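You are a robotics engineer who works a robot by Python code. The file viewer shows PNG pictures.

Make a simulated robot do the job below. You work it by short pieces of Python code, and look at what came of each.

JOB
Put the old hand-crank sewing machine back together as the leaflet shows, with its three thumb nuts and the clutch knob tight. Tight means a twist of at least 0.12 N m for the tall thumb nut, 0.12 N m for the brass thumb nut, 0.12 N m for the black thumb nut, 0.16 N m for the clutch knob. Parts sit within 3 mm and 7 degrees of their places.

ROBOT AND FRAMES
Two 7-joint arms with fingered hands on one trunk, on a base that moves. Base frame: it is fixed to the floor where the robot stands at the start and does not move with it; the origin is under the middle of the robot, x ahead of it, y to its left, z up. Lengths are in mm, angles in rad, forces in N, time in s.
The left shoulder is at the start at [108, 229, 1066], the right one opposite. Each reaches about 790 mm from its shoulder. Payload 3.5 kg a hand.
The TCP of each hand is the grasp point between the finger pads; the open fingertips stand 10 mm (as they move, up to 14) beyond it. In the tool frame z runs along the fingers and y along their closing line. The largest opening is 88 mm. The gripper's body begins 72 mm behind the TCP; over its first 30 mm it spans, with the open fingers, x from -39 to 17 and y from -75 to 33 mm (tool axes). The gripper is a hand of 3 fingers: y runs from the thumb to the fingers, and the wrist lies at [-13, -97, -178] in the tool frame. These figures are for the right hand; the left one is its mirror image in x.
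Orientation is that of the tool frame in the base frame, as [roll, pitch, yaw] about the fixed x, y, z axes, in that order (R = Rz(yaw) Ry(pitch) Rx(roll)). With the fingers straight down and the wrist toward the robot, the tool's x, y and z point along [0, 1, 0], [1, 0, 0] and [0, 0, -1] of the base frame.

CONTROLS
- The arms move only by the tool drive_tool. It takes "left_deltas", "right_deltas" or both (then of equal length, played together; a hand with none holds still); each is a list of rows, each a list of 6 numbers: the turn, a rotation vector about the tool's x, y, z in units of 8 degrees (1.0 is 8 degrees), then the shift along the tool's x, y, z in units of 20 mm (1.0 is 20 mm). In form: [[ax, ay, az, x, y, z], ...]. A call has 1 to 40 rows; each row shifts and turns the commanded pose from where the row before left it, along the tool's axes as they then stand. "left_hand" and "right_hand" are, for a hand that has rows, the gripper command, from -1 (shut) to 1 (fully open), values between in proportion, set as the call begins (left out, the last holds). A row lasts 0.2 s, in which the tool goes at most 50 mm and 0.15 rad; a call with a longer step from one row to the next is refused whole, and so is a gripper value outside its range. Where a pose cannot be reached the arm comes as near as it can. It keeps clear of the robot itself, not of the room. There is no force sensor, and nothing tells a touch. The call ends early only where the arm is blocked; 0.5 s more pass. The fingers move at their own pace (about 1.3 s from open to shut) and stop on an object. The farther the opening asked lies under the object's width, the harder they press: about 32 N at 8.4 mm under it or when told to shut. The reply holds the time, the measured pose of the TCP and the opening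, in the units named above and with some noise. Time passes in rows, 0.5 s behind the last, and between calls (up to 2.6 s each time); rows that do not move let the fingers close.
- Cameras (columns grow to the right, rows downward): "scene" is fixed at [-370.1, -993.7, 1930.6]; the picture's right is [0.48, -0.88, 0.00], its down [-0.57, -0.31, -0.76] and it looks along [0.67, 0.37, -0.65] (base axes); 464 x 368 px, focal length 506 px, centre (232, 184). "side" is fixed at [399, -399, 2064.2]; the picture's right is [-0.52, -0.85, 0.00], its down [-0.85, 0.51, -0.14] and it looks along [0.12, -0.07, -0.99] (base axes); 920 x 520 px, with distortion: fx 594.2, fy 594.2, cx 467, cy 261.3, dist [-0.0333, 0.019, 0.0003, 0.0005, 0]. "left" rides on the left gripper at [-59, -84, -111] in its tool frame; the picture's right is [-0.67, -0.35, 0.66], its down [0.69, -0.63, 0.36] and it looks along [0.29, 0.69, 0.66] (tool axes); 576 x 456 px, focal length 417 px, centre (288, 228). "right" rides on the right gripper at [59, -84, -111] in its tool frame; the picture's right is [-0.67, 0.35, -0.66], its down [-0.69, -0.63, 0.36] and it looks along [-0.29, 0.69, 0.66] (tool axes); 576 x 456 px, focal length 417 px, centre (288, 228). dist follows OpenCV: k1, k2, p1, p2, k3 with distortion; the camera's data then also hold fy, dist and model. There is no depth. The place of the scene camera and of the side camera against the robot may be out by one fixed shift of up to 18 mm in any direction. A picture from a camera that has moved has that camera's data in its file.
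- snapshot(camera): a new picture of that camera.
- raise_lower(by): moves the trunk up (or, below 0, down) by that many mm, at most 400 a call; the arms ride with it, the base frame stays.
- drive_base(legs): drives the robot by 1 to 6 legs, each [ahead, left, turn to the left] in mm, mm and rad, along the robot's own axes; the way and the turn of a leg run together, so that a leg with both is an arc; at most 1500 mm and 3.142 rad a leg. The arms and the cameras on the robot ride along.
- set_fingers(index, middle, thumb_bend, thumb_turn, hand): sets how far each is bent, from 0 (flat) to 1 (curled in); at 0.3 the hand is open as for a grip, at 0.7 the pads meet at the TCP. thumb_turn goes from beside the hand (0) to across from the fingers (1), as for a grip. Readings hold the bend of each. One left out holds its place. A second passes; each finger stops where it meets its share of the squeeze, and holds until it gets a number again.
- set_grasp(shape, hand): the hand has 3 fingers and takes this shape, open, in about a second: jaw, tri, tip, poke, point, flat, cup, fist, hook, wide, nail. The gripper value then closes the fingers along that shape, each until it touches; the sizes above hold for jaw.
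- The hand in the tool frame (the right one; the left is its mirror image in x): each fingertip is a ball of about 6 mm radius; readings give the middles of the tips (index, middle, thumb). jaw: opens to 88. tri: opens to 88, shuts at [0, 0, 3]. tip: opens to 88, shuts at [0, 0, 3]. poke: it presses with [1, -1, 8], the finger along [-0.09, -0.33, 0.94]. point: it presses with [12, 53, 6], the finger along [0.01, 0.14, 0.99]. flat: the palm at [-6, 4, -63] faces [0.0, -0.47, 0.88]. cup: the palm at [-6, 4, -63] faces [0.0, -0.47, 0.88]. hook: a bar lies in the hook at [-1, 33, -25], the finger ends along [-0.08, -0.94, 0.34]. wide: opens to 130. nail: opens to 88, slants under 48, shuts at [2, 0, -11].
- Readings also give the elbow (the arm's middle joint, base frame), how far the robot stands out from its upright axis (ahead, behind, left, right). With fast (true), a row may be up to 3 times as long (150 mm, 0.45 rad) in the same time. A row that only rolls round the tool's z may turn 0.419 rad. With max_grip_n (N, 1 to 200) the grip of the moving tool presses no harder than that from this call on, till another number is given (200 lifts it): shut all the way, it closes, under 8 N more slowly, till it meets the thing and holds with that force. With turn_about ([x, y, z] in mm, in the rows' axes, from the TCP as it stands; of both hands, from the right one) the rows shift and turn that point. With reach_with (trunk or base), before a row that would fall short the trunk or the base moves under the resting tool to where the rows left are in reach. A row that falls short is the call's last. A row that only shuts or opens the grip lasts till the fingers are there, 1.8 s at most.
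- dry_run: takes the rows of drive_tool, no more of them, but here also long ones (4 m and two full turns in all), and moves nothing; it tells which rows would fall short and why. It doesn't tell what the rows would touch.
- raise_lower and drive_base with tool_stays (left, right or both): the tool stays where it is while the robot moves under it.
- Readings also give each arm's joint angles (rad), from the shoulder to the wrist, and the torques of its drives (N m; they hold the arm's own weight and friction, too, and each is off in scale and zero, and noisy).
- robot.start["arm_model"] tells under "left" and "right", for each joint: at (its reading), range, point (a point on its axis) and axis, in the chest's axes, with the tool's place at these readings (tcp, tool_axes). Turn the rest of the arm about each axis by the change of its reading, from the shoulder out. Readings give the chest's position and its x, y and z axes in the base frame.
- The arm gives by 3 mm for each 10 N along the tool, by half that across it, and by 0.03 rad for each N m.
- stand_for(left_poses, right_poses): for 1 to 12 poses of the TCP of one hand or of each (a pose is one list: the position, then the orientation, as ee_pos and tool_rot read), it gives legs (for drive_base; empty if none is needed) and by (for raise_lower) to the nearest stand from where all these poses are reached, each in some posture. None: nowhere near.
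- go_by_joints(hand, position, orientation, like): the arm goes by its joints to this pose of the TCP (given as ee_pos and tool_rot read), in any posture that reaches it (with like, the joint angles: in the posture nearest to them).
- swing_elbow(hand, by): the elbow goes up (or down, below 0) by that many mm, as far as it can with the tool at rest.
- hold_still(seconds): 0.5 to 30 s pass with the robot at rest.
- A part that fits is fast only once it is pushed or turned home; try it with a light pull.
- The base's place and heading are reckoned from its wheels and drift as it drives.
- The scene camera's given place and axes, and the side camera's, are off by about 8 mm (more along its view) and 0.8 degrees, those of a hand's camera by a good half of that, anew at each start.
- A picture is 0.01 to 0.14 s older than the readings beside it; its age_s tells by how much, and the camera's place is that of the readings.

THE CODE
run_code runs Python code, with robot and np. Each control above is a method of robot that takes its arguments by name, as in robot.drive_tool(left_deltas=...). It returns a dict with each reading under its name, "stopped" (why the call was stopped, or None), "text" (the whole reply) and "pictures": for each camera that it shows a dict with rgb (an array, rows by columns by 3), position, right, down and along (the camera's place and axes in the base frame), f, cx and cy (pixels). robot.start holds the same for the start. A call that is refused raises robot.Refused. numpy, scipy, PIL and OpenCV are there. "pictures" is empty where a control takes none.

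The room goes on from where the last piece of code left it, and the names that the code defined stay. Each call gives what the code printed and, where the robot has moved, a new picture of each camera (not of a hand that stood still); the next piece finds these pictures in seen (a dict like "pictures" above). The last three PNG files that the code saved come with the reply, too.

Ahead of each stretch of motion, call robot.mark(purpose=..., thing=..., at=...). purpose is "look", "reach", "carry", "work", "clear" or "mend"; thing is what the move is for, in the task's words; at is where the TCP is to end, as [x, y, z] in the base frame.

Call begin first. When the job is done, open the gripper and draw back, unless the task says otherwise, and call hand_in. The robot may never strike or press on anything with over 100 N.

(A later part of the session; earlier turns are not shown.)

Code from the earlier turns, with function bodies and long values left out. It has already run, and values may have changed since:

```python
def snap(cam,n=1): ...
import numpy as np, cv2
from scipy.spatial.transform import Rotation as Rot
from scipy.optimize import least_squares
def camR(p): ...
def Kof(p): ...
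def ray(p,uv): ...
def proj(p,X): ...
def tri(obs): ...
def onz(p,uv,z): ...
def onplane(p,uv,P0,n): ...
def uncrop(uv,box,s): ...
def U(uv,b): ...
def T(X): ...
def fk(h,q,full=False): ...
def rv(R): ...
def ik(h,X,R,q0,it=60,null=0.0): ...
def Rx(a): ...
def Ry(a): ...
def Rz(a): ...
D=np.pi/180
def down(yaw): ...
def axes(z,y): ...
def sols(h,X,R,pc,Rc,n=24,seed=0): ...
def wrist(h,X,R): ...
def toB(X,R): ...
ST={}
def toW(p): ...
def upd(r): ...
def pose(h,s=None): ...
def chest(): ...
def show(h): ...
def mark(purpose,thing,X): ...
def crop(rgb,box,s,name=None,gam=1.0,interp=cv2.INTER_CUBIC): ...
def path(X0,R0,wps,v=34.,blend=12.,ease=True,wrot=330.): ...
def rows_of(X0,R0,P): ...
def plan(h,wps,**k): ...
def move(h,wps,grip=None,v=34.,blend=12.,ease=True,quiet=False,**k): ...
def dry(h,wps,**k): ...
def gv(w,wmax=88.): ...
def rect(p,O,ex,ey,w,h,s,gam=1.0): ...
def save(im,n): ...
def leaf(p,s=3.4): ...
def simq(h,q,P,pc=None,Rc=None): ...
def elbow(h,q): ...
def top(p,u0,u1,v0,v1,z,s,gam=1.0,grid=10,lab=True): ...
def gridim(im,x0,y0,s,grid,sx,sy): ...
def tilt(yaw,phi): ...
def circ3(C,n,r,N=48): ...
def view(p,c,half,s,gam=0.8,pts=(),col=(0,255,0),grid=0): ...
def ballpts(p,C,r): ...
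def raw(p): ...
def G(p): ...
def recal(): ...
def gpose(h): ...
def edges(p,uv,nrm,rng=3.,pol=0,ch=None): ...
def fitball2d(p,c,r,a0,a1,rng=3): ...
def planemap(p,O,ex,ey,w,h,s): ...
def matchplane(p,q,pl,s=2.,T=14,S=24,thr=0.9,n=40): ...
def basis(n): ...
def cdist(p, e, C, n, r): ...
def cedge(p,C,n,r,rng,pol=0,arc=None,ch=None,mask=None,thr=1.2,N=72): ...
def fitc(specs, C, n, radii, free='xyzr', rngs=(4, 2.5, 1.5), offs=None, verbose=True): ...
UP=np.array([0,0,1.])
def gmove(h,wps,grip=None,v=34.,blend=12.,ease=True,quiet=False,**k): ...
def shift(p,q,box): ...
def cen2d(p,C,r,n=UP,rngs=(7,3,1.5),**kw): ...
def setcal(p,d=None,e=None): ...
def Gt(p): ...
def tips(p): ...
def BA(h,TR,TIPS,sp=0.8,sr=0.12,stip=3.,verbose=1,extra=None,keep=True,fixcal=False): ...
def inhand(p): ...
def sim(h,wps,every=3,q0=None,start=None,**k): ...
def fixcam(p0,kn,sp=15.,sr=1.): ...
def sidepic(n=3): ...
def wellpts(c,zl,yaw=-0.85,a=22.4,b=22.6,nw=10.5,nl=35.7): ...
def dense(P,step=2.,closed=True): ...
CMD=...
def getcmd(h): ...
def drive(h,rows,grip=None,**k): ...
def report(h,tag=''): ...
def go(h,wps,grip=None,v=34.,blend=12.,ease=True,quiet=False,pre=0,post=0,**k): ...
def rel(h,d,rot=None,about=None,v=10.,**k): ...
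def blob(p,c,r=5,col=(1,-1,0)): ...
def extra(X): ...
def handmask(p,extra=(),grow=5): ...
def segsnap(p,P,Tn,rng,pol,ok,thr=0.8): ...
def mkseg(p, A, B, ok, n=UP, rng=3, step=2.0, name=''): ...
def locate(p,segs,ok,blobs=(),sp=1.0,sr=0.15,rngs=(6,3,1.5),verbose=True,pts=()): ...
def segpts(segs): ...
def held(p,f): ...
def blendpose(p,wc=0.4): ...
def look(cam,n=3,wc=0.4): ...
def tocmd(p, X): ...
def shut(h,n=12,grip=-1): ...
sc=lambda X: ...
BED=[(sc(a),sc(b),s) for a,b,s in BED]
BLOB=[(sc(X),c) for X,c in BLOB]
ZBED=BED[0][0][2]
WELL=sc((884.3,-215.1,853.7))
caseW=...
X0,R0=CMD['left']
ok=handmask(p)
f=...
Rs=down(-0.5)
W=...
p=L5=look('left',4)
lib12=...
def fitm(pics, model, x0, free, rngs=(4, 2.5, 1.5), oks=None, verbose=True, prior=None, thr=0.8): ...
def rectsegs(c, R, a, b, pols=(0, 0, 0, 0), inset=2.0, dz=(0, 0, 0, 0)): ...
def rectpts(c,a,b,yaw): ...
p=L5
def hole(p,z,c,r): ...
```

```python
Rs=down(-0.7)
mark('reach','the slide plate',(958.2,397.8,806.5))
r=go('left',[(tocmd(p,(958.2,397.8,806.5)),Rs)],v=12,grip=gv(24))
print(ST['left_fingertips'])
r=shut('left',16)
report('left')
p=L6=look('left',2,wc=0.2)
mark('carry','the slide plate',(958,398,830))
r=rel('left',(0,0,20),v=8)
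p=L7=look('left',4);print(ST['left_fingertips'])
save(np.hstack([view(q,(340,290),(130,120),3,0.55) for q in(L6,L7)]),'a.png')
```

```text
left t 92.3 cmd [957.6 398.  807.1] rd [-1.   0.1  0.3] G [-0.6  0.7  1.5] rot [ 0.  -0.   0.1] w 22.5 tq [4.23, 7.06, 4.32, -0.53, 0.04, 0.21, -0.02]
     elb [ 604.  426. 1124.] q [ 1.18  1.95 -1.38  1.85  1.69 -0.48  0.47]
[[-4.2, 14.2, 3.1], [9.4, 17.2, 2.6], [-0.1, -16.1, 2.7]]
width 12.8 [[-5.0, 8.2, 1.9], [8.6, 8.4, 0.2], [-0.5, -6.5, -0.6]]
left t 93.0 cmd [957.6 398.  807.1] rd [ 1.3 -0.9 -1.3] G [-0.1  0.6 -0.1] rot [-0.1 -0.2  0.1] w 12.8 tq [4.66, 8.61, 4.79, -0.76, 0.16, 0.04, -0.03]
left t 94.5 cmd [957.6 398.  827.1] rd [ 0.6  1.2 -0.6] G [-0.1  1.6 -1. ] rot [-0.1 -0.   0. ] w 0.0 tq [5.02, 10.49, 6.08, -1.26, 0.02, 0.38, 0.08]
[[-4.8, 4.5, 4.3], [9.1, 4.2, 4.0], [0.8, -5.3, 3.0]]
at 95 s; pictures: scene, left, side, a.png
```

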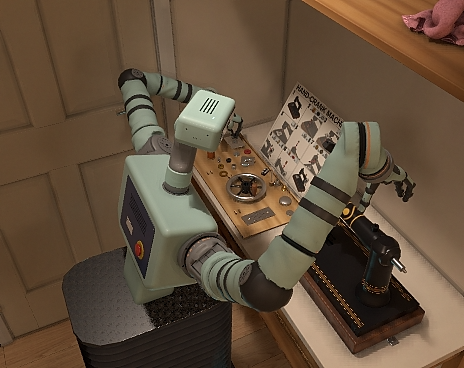

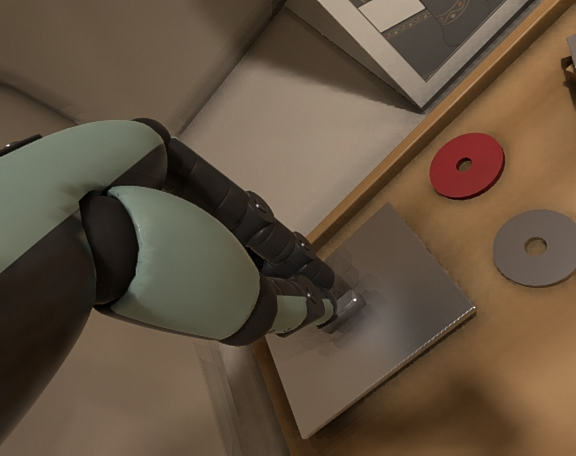

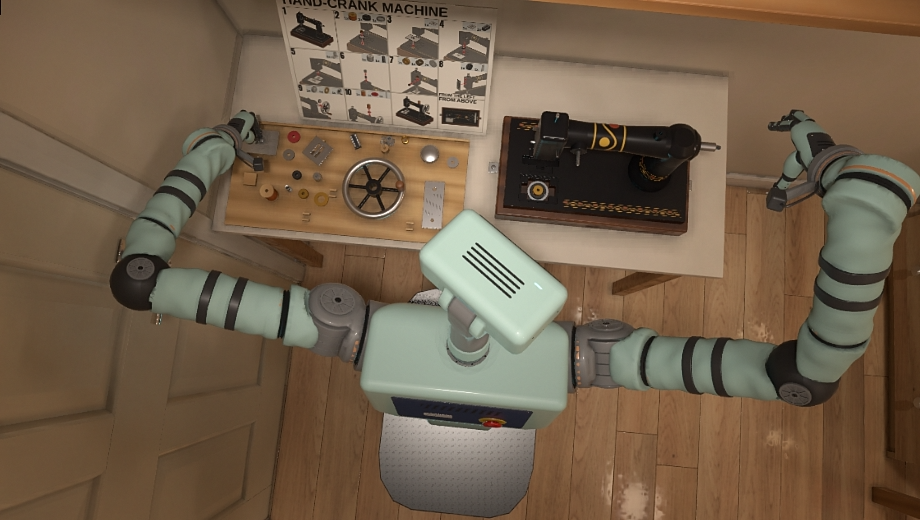

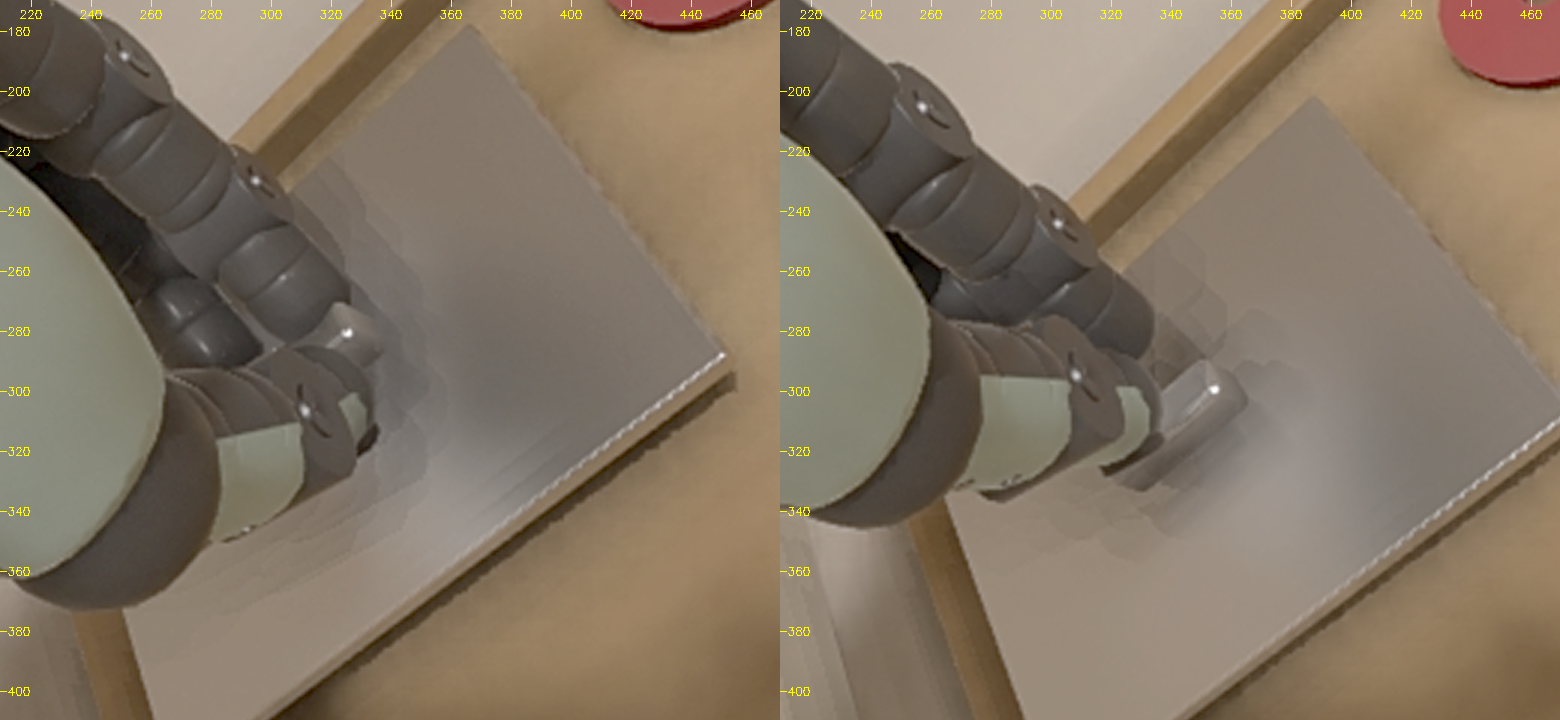

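```python
mark('mend','the slide plate: grip its knob with the nail pinch',(958,399.8,797))
r=upd(robot.set_grasp(shape='nail',hand='left'));print(ST['left_width'],ST['left_fingertips'],ST['left_bend'])
r=drive('left',[[0]*6],gv(17));print(ST['left_width'],ST['left_fingertips'],ST['left_bend'],ST['clock'])
p=L8=look('left',4)
for nm,uv in[('BR',(388,201.5)),('FR',(475.5,308)),('FL',(302.5,438))]: print(nm,onz(p,uv,798))
save(view(p,(310,300),(70,60),8,0.5,[np.r_[ballpts(p,tips(p)[0],6),ballpts(p,tips(p)[2],6)]]),'a.png')
```

```text
77.3 [[-1.4, 46.6, 3.7], [8.4, -3.9, -38.4], [-0.3, -44.0, 2.7]] [0.33, 0.92, 0.34, 0.98]
16.1 [[-2.4, 13.9, -10.3], [7.4, -2.7, -39.7], [-0.8, -14.7, -11.2]] [0.72, 0.93, 0.5, 1.0] 97.7
BR [985.39 360.49 798.  ]
FR [928.9  362.35 798.  ]
FL [931.54 442.82 798.  ]
at 98 s; pictures: scene, left, side, a.png
```

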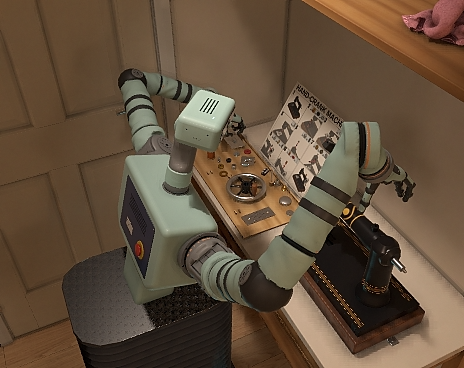

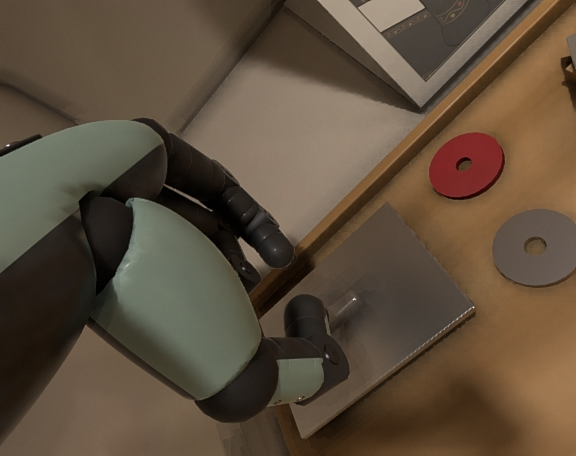

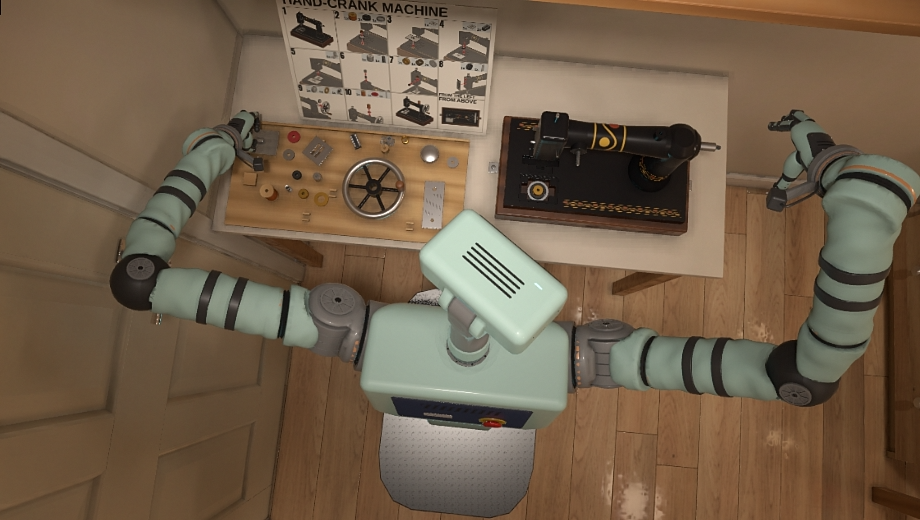

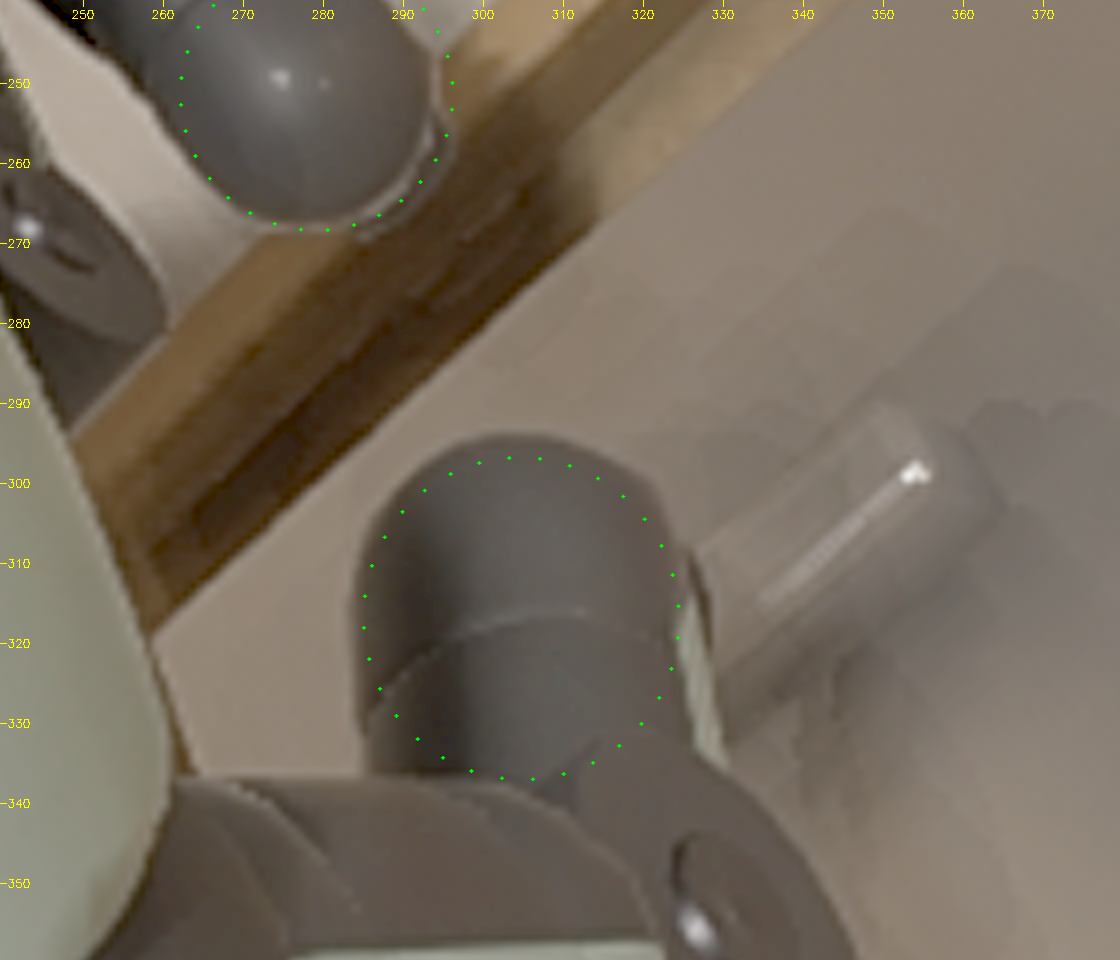

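```python
Rs=down(-1.9)
Pk=np.array([958.5,401.6,803.4])
r=go('left',[(tocmd(p,Pk-Rs@np.array([-1.6,-0.4,-10.7])),Rs)],v=10)
print(ST['left_fingertips'])
def shut(h,n=12,grip=-1,wait=2):
    r=drive(h,[[0]*6],grip,max_grip_n=n)
    if wait: r=drive(h,[[0]*6]*wait) if False else r
    print('width',ST[h+'_width'],ST[h+'_fingertips'],'t',ST['clock']); return r
r=shut('left',10);report('left')
p=L9=look('left',2,wc=0.2)
mark('carry','the slide plate',(958,402,815))
r=rel('left',(0,0,18),v=6,pre=1)
p=L10=look('left',4);print(ST['left_fingertips'])
save(np.hstack([view(q,(320,290),(130,120),3,0.55) for q in(L9,L10)]),'a.png')
```

```text
left t 99.1 cmd [958.9 402.4 793.3] rd [-0.1  1.1  1.3] G [-0.1  0.6  1.7] rot [-0.3  0.1  0.3] w 16.7 tq [4.31, 9.55, 4.86, -1.01, 0.0, 0.14, 0.0]
     elb [ 613.  429. 1120.] q [ 1.15  1.93 -1.38  1.81  1.73 -0.44  0.38]
[[-2.2, 15.0, -10.2], [7.4, -2.7, -39.7], [-0.8, -14.7, -11.2]]
width 4.8 [[-3.1, 5.1, -11.3], [7.4, -2.7, -39.7], [-1.9, -9.9, -12.7]] t 100.2
left t 100.2 cmd [958.9 402.4 793.3] rd [-0.4 -0.3  0.3] G [-2.1 -0.  -0.7] rot [-0.3  0.2  0.3] w 4.8 tq [5.13, 10.33, 6.05, -0.76, -0.04, 0.42, 0.09]
left t 101.9 cmd [958.9 402.4 811.3] rd [ 1.  -0.2 -0.8] G [-0.2 -0.1 -1.3] rot [-0.2  0.1  0.3] w 0.2 tq [5.52, 10.64, 6.43, -1.44, -0.01, 0.42, 0.04]
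[[-2.6, 4.7, -9.6], [6.9, -2.4, -48.8], [-1.3, -9.3, -11.2]]
at 102 s; pictures: scene, left, side, a.png
```

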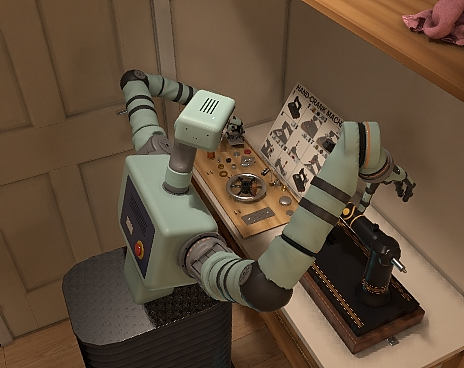

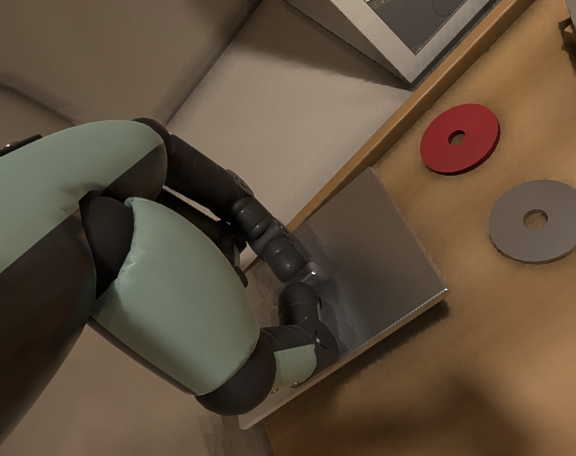

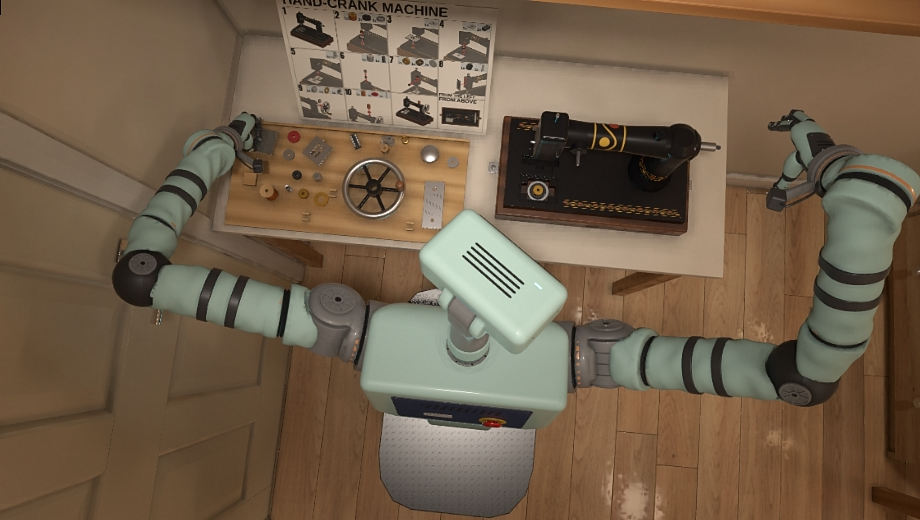

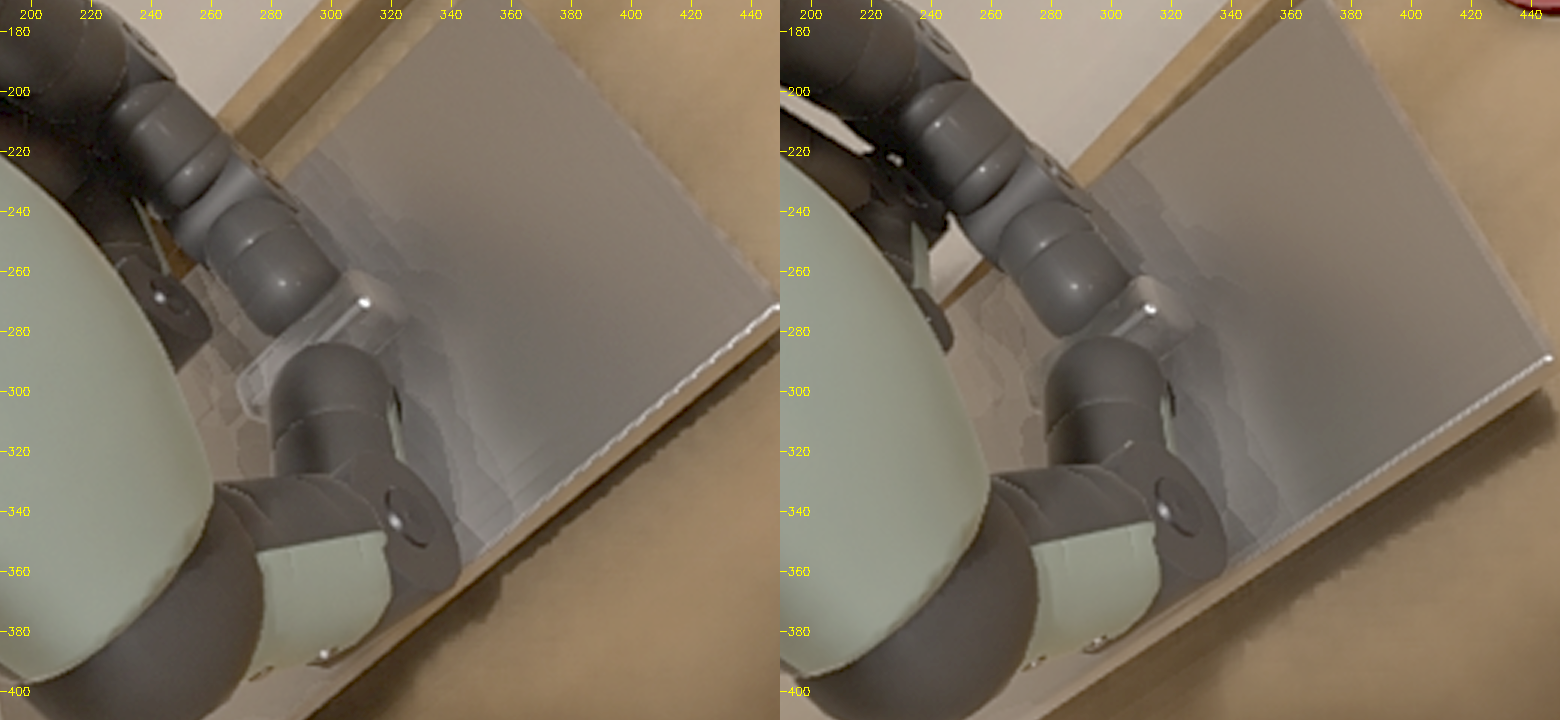

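```python
# plate size from the picture on the rest
def pm(x,k,pol=(0,0,0,0)): return rectsegs(np.array(x[:3]),Rot.from_rotvec(np.array(x[3:6])*D).as_matrix(),x[6],x[7],pol)
x8=fitm([L8],pm,[958.5,401.6,798,0,0,-1.9,28,40.3],[0,1,5,6,7],oks=[handmask(L8)])
x5=fitm([L5],pm,[958,399.8,798,0,0,-0.7,28,40.3],[0,1,5,6,7],oks=[lambda uv:(uv[:,0]>392)|(uv[:,1]<345)])
p=L10;ok=handmask(p)
from itertools import product
P3=[(-1,-1),(1,-1),(-1,1)];UV=[(446.5,289.3),(371,166),(244.5,429.5)]
def r3(x): 
    R=Rot.from_rotvec(x[3:6]*D).as_matrix();return np.r_[np.concatenate([proj(p,x[:3]+R@[a*27.9,b*40.2,0])-uv for (a,b),uv in zip(P3,UV)]),(x[0]-Gt(p)[0][0]+2)/2]
f=least_squares(r3,np.array([957,401,815,0,0,-2.]));print(f.x,f.fun)
x10=fitm([p],pm,np.r_[f.x,27.9,40.2],range(6),oks=[ok],prior=[1,2,2,9,9,9,1,1])
save(view(p,(330,295),(150,150),3.3,0.55,[segpts(pm(x10,0))]),'a.png');print(Gt(p)[0],tips(p))
```

```text
fit [958.41 401.96 798.     0.     0.    -1.63  28.94  40.72] N [(0, 0, 6), (0, 1, 30), (0, 2, 32), (0, 3, 46)] med 0.03
fit [957.47 399.55 798.     0.     0.    -0.29  28.02  40.34] N [(0, 0, 5), (0, 1, 51), (0, 2, 29), (0, 3, 34)] med 0.09
[956.09 400.68 813.26  -2.31   6.28  -8.07] [ 0.01 -0.01 -0.05  0.05  0.01 -0.09 -0.52]
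fit [957.17 401.01 812.48  -3.34   4.85  -7.66  27.9   40.2 ] N [(0, 0, 3), (0, 1, 15), (0, 2, 29), (0, 3, 20)] med 0.12
[959.13 402.3  810.69] [array([963.75, 399.58, 820.29]), array([956.98, 409.39, 859.47]), array([949.8 , 401.31, 821.9 ])]
at 102 s; pictures: a.png
```

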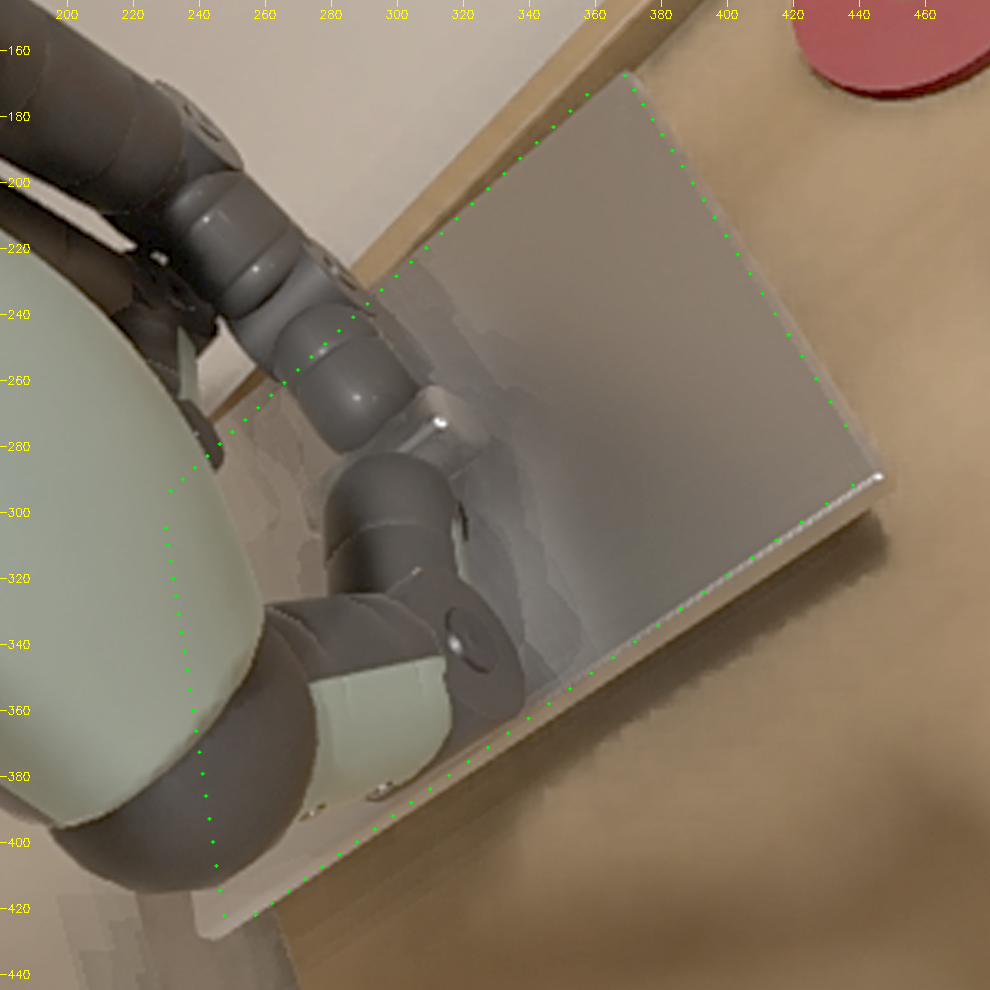

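```python
Rs2=Rot.from_rotvec(np.array([2,-5,6.5])*D).as_matrix()@CMD['left'][1]
mark('carry','the slide plate to its recess in the bed',(885,-216,870))
r=go('left',[((956,398,850),None),((950,350,895),Rs2)],v=20,blend=20)
p=L11=look('left',4);print(ST['left_fingertips'])
save(np.hstack([view(q,(345,295),(125,145),3.1,0.55) for q in(L10,L11)]),'a.png')
W=[((960,200,910),Rs2),((930,0,915),Rs2),((872,-130,900),Rs2),((872,-215,875),Rs2),((885,-216,850),Rs2)]
sim('left',W,blend=30,every=4)
```

```text
left t 103.8 cmd [950. 350. 895.] rd [-0.2  0.   0.5] G [-0.4  0.1 -0.4] rot [ 0.1 -0.1 -0. ] w 0.1 tq [4.77, 8.78, 6.46, -1.84, -0.08, 0.39, -0.02]
     elb [ 569.  417. 1160.] q [ 1.22  2.1  -1.17  2.12  1.47 -0.71  0.99]
[[-2.6, 4.7, -9.6], [6.9, -2.4, -48.8], [-1.8, -8.6, -11.1]]
   [950. 340. 896.] [ 1.23  2.08 -1.15  2.14  1.45 -0.76  1.04] e0.0 elb [ 577.  420. 1153.]
   [958. 222. 908.] [ 1.33  1.81 -1.01  2.32  1.43 -1.28  1.55] e0.0 elb [ 646.  423. 1116.]
   [944.  94. 913.] [ 1.56  1.36 -1.07  2.41  1.59 -1.88  2.11] e0.0 elb [ 763.  371. 1080.]
   [916. -31. 911.] [ 1.86  0.91 -1.29  2.32  1.8  -2.2   2.64] e0.0 elb [ 850.  250. 1098.]
   [ 873. -149.  894.] [ 2.05  0.47 -1.43  2.1   1.92 -2.25  2.94] e0.0 elb [ 868.  109. 1119.]
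   [ 885. -216.  850.] [ 1.96  0.23 -1.45  1.81  1.77 -2.23  2.85] e0.2 elb [ 863.   50. 1070.]
rows 21 max dq 0.16 margin [0.91 0.49 1.12 0.11 0.94 0.61 0.07] maxerr 0.2
at 104 s; pictures: scene, left, side, a.png
```

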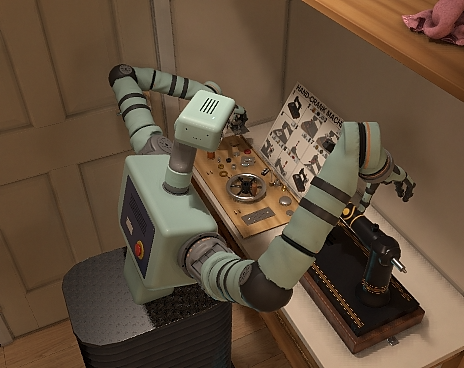

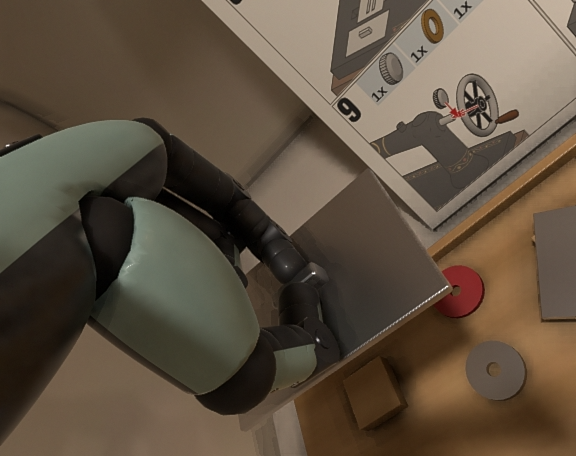

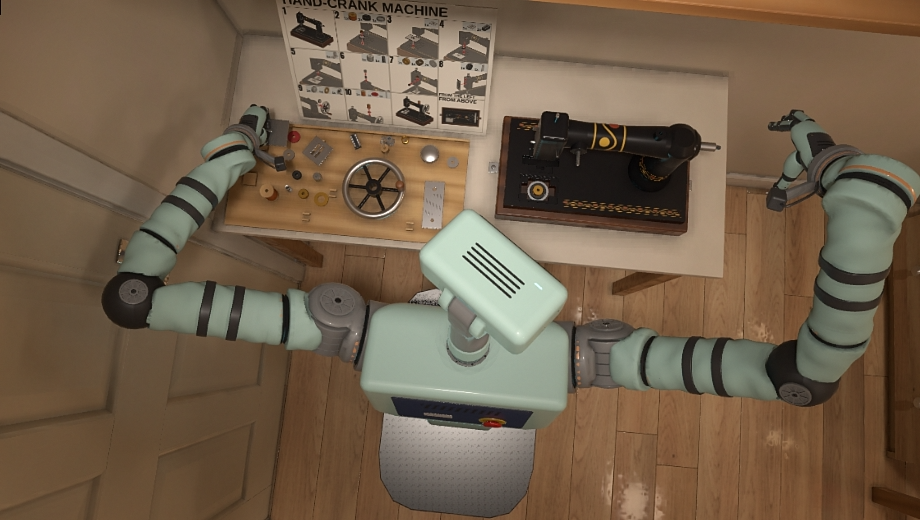

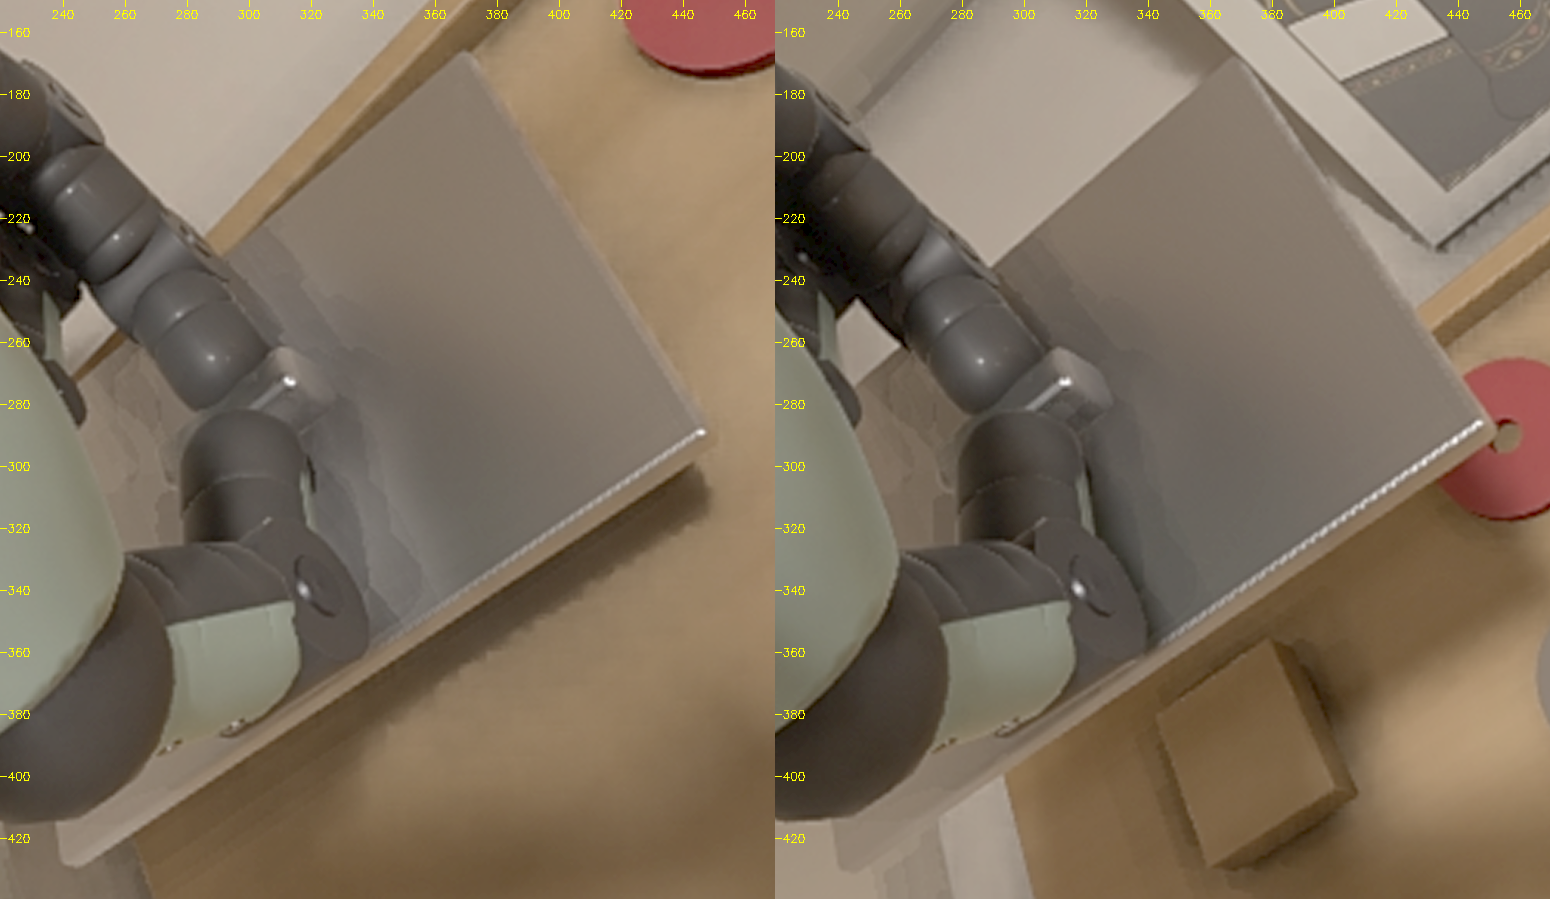

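```python
Rm=Rz(-12*D)@Rs2
W=[((960,200,910),Rm),((930,0,915),Rm),((875,-130,900),Rm),((874,-212,878),Rs2),((885,-216,862),Rs2)]
r=dry('left',W,blend=25)
r=go('left',W,blend=25,v=30)
p=L12=look('left',4);print(ST['left_fingertips'])
REC=np.array([WELL[0]+0.2,WELL[1]-0.5,ZBED]);print([ (a.round(1),b.round(1)) for a,b,s in BED[1:4]],BED[-1])
save(view(p,(370,270),(200,180),3,0.45,[dense(rectpts(REC,28.7,41.3,-0.5),3)]),'a.png')
```

```text
20 every row is in reach
left fingertips at the last pose, as now bent (base frame): [[592.0, -699.0, 873.0], [588.0, -686.0, 912.0], [581.0, -690.0, 873.0]]
left t 108.9 cmd [ 885. -216.  862.] rd [-0.3  1.2 -1.1] G [-1.2  1.  -0.4] rot [ 0.1  0.1 -0.1] w 1.4 tq [10.44, 6.18, 6.86, -0.54, -0.65, -0.27, 0.09]
     elb [ 856.   45. 1111.] q [ 2.1   0.27 -1.51  1.84  1.82 -2.09  2.83]
[[-2.9, 3.0, -10.6], [6.9, -2.4, -48.8], [-3.2, -10.4, -10.7]]
[(array([ 857.6, -258.1,  854.2]), array([ 913.3, -258.8,  854.2])), (array([ 856.9, -177.6,  854.2]), array([ 856.5, -256.6,  854.2])), (array([ 857.6, -175.2,  854.2]), array([ 913.3, -176.1,  854.2]))] (array([ 914.45, -257.67,  854.15]), array([ 914.6 , -231.33,  854.15]), -1)
at 109 s; pictures: scene, left, side, a.png
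```

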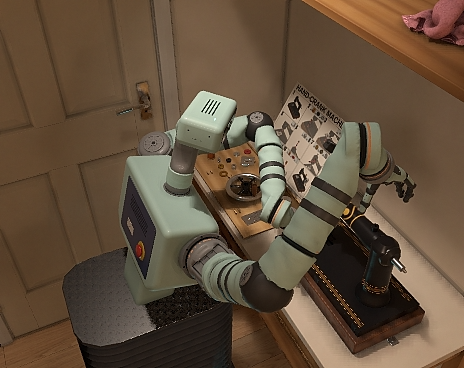

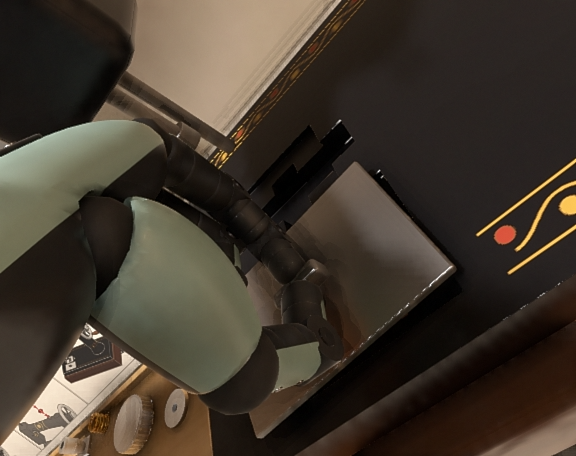

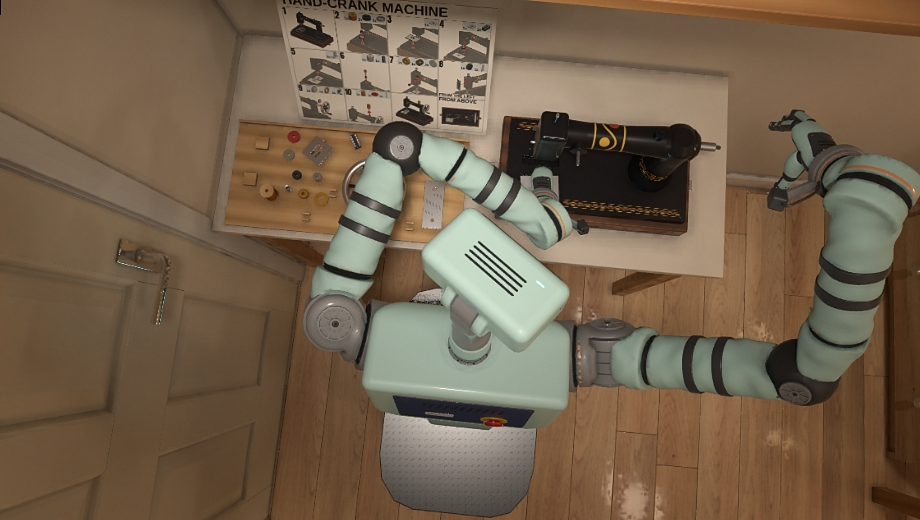

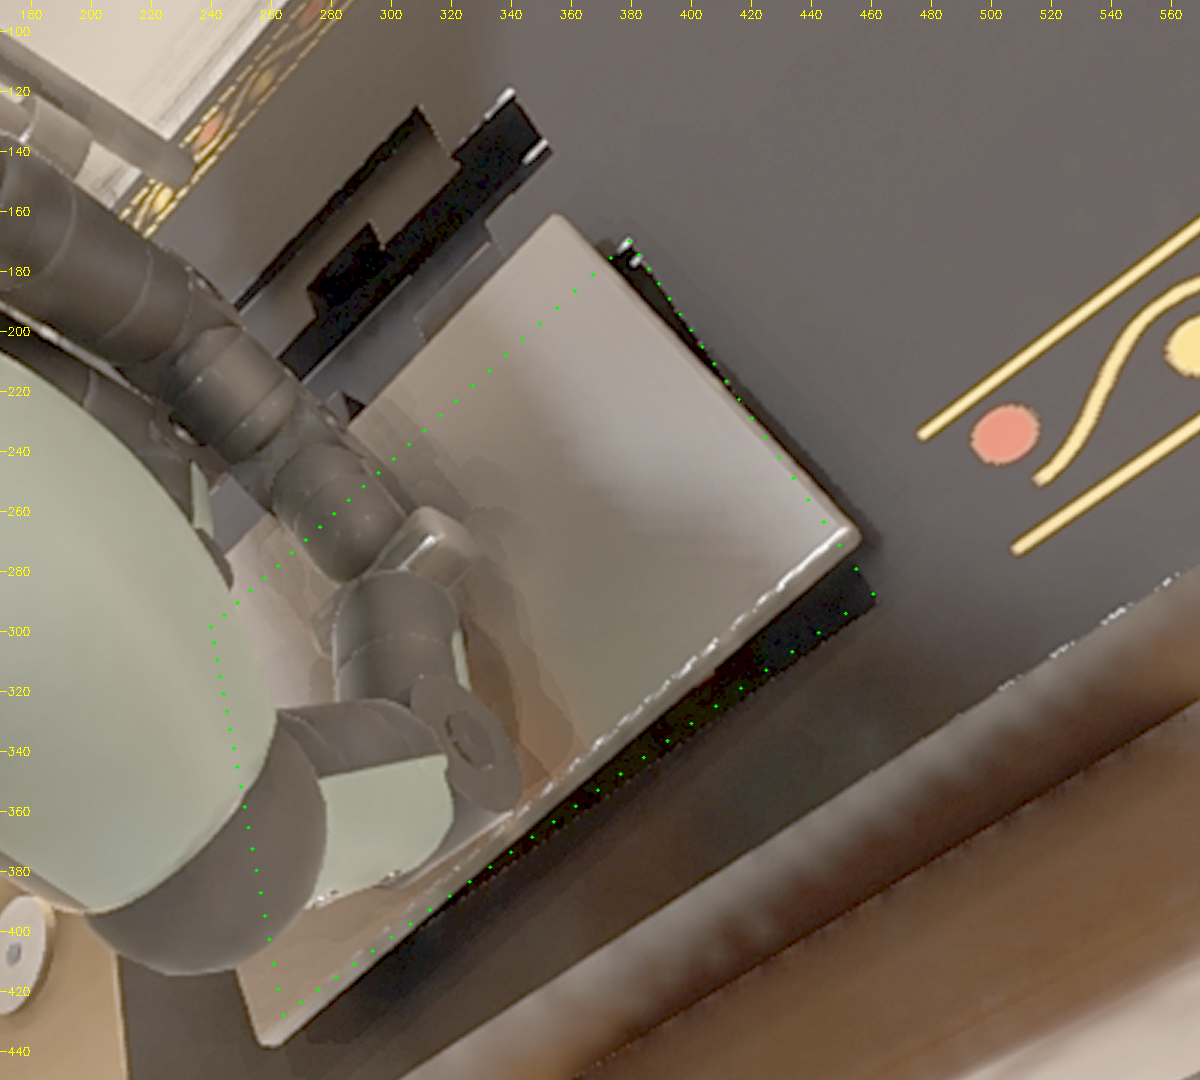

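```python
def pm(x,k,pol=(0,0,0,0)): return rectsegs(np.array(x[:3]),Rot.from_rotvec(np.array(x[3:6])*D).as_matrix(),x[6],x[7],pol,dz=(-0.3,-0.3,-1.9,-1.9))
x8=fitm([L8],pm,[958.5,401.6,798,0,0,-1.7,28,40.3],[0,1,5,6,7],oks=[handmask(L8)],rngs=(2.5,1.5,1.5))
p=L12
okp=lambda uv:((uv[:,0]>300)&(uv[:,1]<240))|(uv[:,0]>350)|((uv[:,1]>400)&(uv[:,0]>240))|((uv[:,0]>246)&(uv[:,0]<262)&(uv[:,1]<275)&(uv[:,1]>260))
P3=[(-1,-1,-1.9),(1,-1,-0.5),(-1,1,-1.5)];UV=[(457.5,268.5),(355,160),(257.5,441)]
def r3(x): 
    R=Rot.from_rotvec(x[3:6]*D).as_matrix();return np.r_[np.concatenate([proj(p,x[:3]+R@[a*28,b*40.2,c])-uv for (a,b,c),uv in zip(P3,UV)]),(x[0]-Gt(p)[0][0]+2)/2]
f=least_squares(r3,np.array([884,-217,865,0,0,4.]));print(f.x,f.fun)
pm2=lambda x,k:pm(x,k,(0,0,0,0))
x12=fitm([p],pm2,np.r_[f.x,28,40.2],range(6),oks=[okp],prior=[1,2,2,9,9,9,1,1],rngs=(2,1.5,1.5))
print(Gt(p)[0],tips(p),'knob top seen',proj(p,x12[:3]+Rot.from_rotvec(x12[3:6]*D).as_matrix()@[-2.6,-9.5,6.8]))
save(view(p,(350,295),(130,150),3.6,0.5,[segpts(pm(x12,0))]),'a.png')
```

```text
fit [958.93 402.18 798.     0.     0.    -1.63  28.68  40.69] N [(0, 0, 6), (0, 1, 30), (0, 2, 34), (0, 3, 46)] med 0.04
[ 880.81 -218.58  866.4     2.36   -3.92    5.95] [ 0.01 -0.02 -0.06  0.09  0.01 -0.15 -0.87]
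fit [ 880.43 -218.67  866.79    2.34   -3.64    5.9    28.     40.2 ] N [(0, 0, 1), (0, 1, 23), (0, 2, 34), (0, 3, 38)] med 0.03
[ 884.55 -215.34  861.56] [array([ 886.87, -218.43,  872.28]), array([ 877.49, -210.63,  910.17]), array([ 873.58, -219.77,  871.2 ])] knob top seen [317.2  270.68]
at 109 s; pictures: a.png
```

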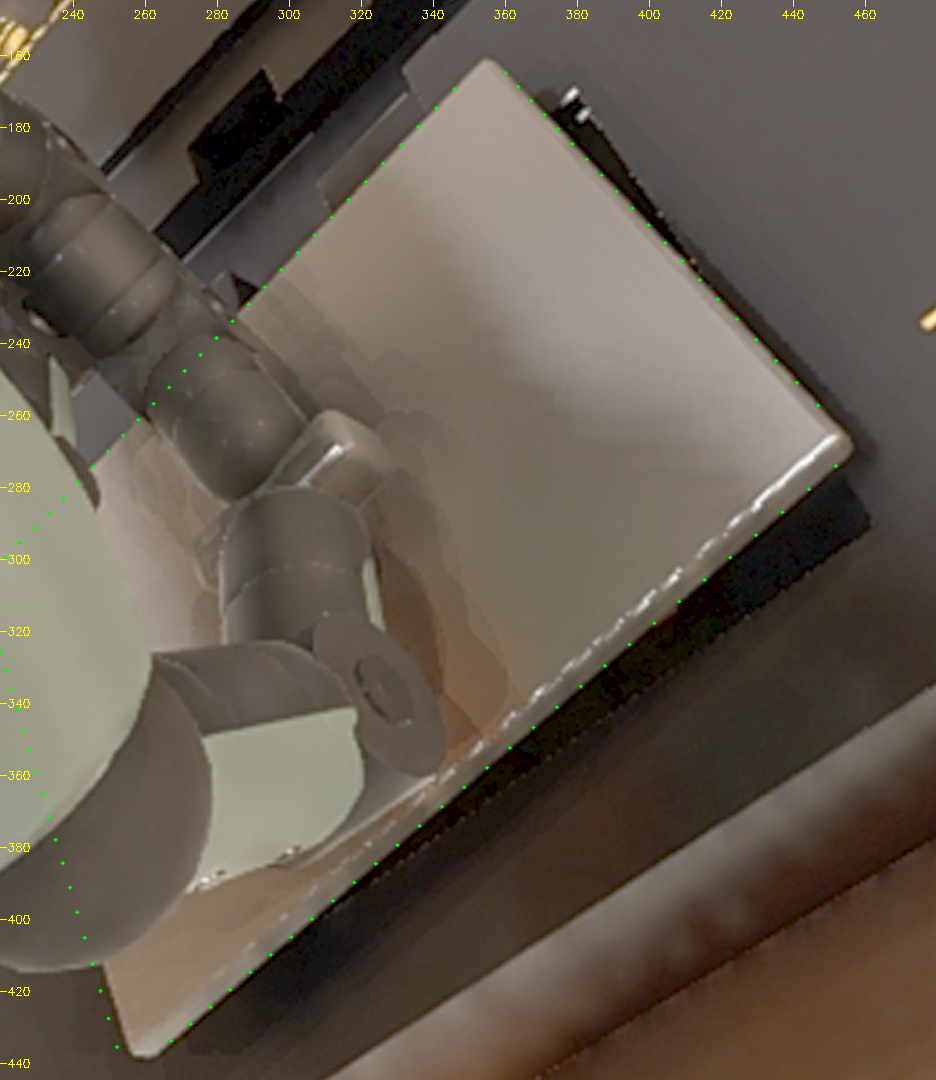

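```python
okp=lambda uv:((uv[:,0]>300)&(uv[:,1]<240))|(uv[:,0]>350)|((uv[:,1]>414)&(uv[:,0]>240))|((uv[:,0]>300)&(uv[:,1]>365))|((uv[:,0]>246)&(uv[:,0]<262)&(uv[:,1]<275)&(uv[:,1]>260))
x12=fitm([p],pm2,np.r_[f.x,28,40.2],range(8),oks=[okp],prior=[1,2,2,9,9,9,0.3,0.3],rngs=(5,2,1.5))
REC=np.array([885.6,-217.05,ZBED])
def align(h,p,Cn,Rn,Ct,Rt,**k):
    # move so that a held frame (Cn,Rn, as seen in picture p) comes to (Ct,Rt)
    X,R=CMD[h];Rd=Rt@Rn.T;off=Gt(p)[0]-p['cmd'][0]
    return np.array(Ct,float)+Rd@(X+off-Cn)-off,Rd@R
Rp=lambda x:Rot.from_rotvec(np.array(x[3:6])*D).as_matrix()
Xn,Rn=align('left',p,x12[:3],Rp(x12),REC+[0,0,3.8],Rz(-0.55*D))
r=go('left',[(Xn+[0,0,4],Rn),(Xn,Rn)],v=9,blend=0)
p=L13=look('left',4);print(ST['left_fingertips'])
q=inhand(L12);Xa,Ra_=Gt(L12);Xb,Rb2=Gt(p)
x0=np.r_[Xb+Rb2@Ra_.T@(x12[:3]-Xa),rv(Rb2@Ra_.T@Rp(x12))/D,x12[6:]]
x13=fitm([p],pm2,x0,range(6),oks=[okp],prior=[1,1,1,5,5,5,1,1],rngs=(5,2,1.5))
save(view(p,(360,295),(160,150),3.6,0.5,[segpts(pm(x13,0)),dense(rectpts(REC,28.9,41.4,-0.55),3)]),'a.png')
```

```text
fit [ 881.17 -218.58  865.86    2.3    -4.37    5.84   27.98   40.11] N [(0, 0, 5), (0, 1, 23), (0, 2, 34), (0, 3, 46)] med 0.03
left t 110.8 cmd [ 889.4 -215.   853.7] rd [ 1.7 -0.6  0.5] G [ 0.1 -0.6 -1.2] rot [-0.1 -0.  -0.1] w 1.4 tq [10.91, 4.8, 6.25, 0.42, -0.2, -0.1, 0.04]
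     elb [ 871.   74. 1082.] q [ 1.98  0.33 -1.43  1.88  1.69 -2.02  2.64]
[[-2.9, 3.0, -10.6], [6.9, -2.4, -48.8], [-0.3, -10.3, -10.6]]
fit [ 887.04 -218.34  856.31    4.74   -1.45    0.24   27.98   40.11] N [(0, 0, 4), (0, 1, 21), (0, 2, 25), (0, 3, 18)] med 0.25
at 111 s; pictures: scene, left, side, a.png
```

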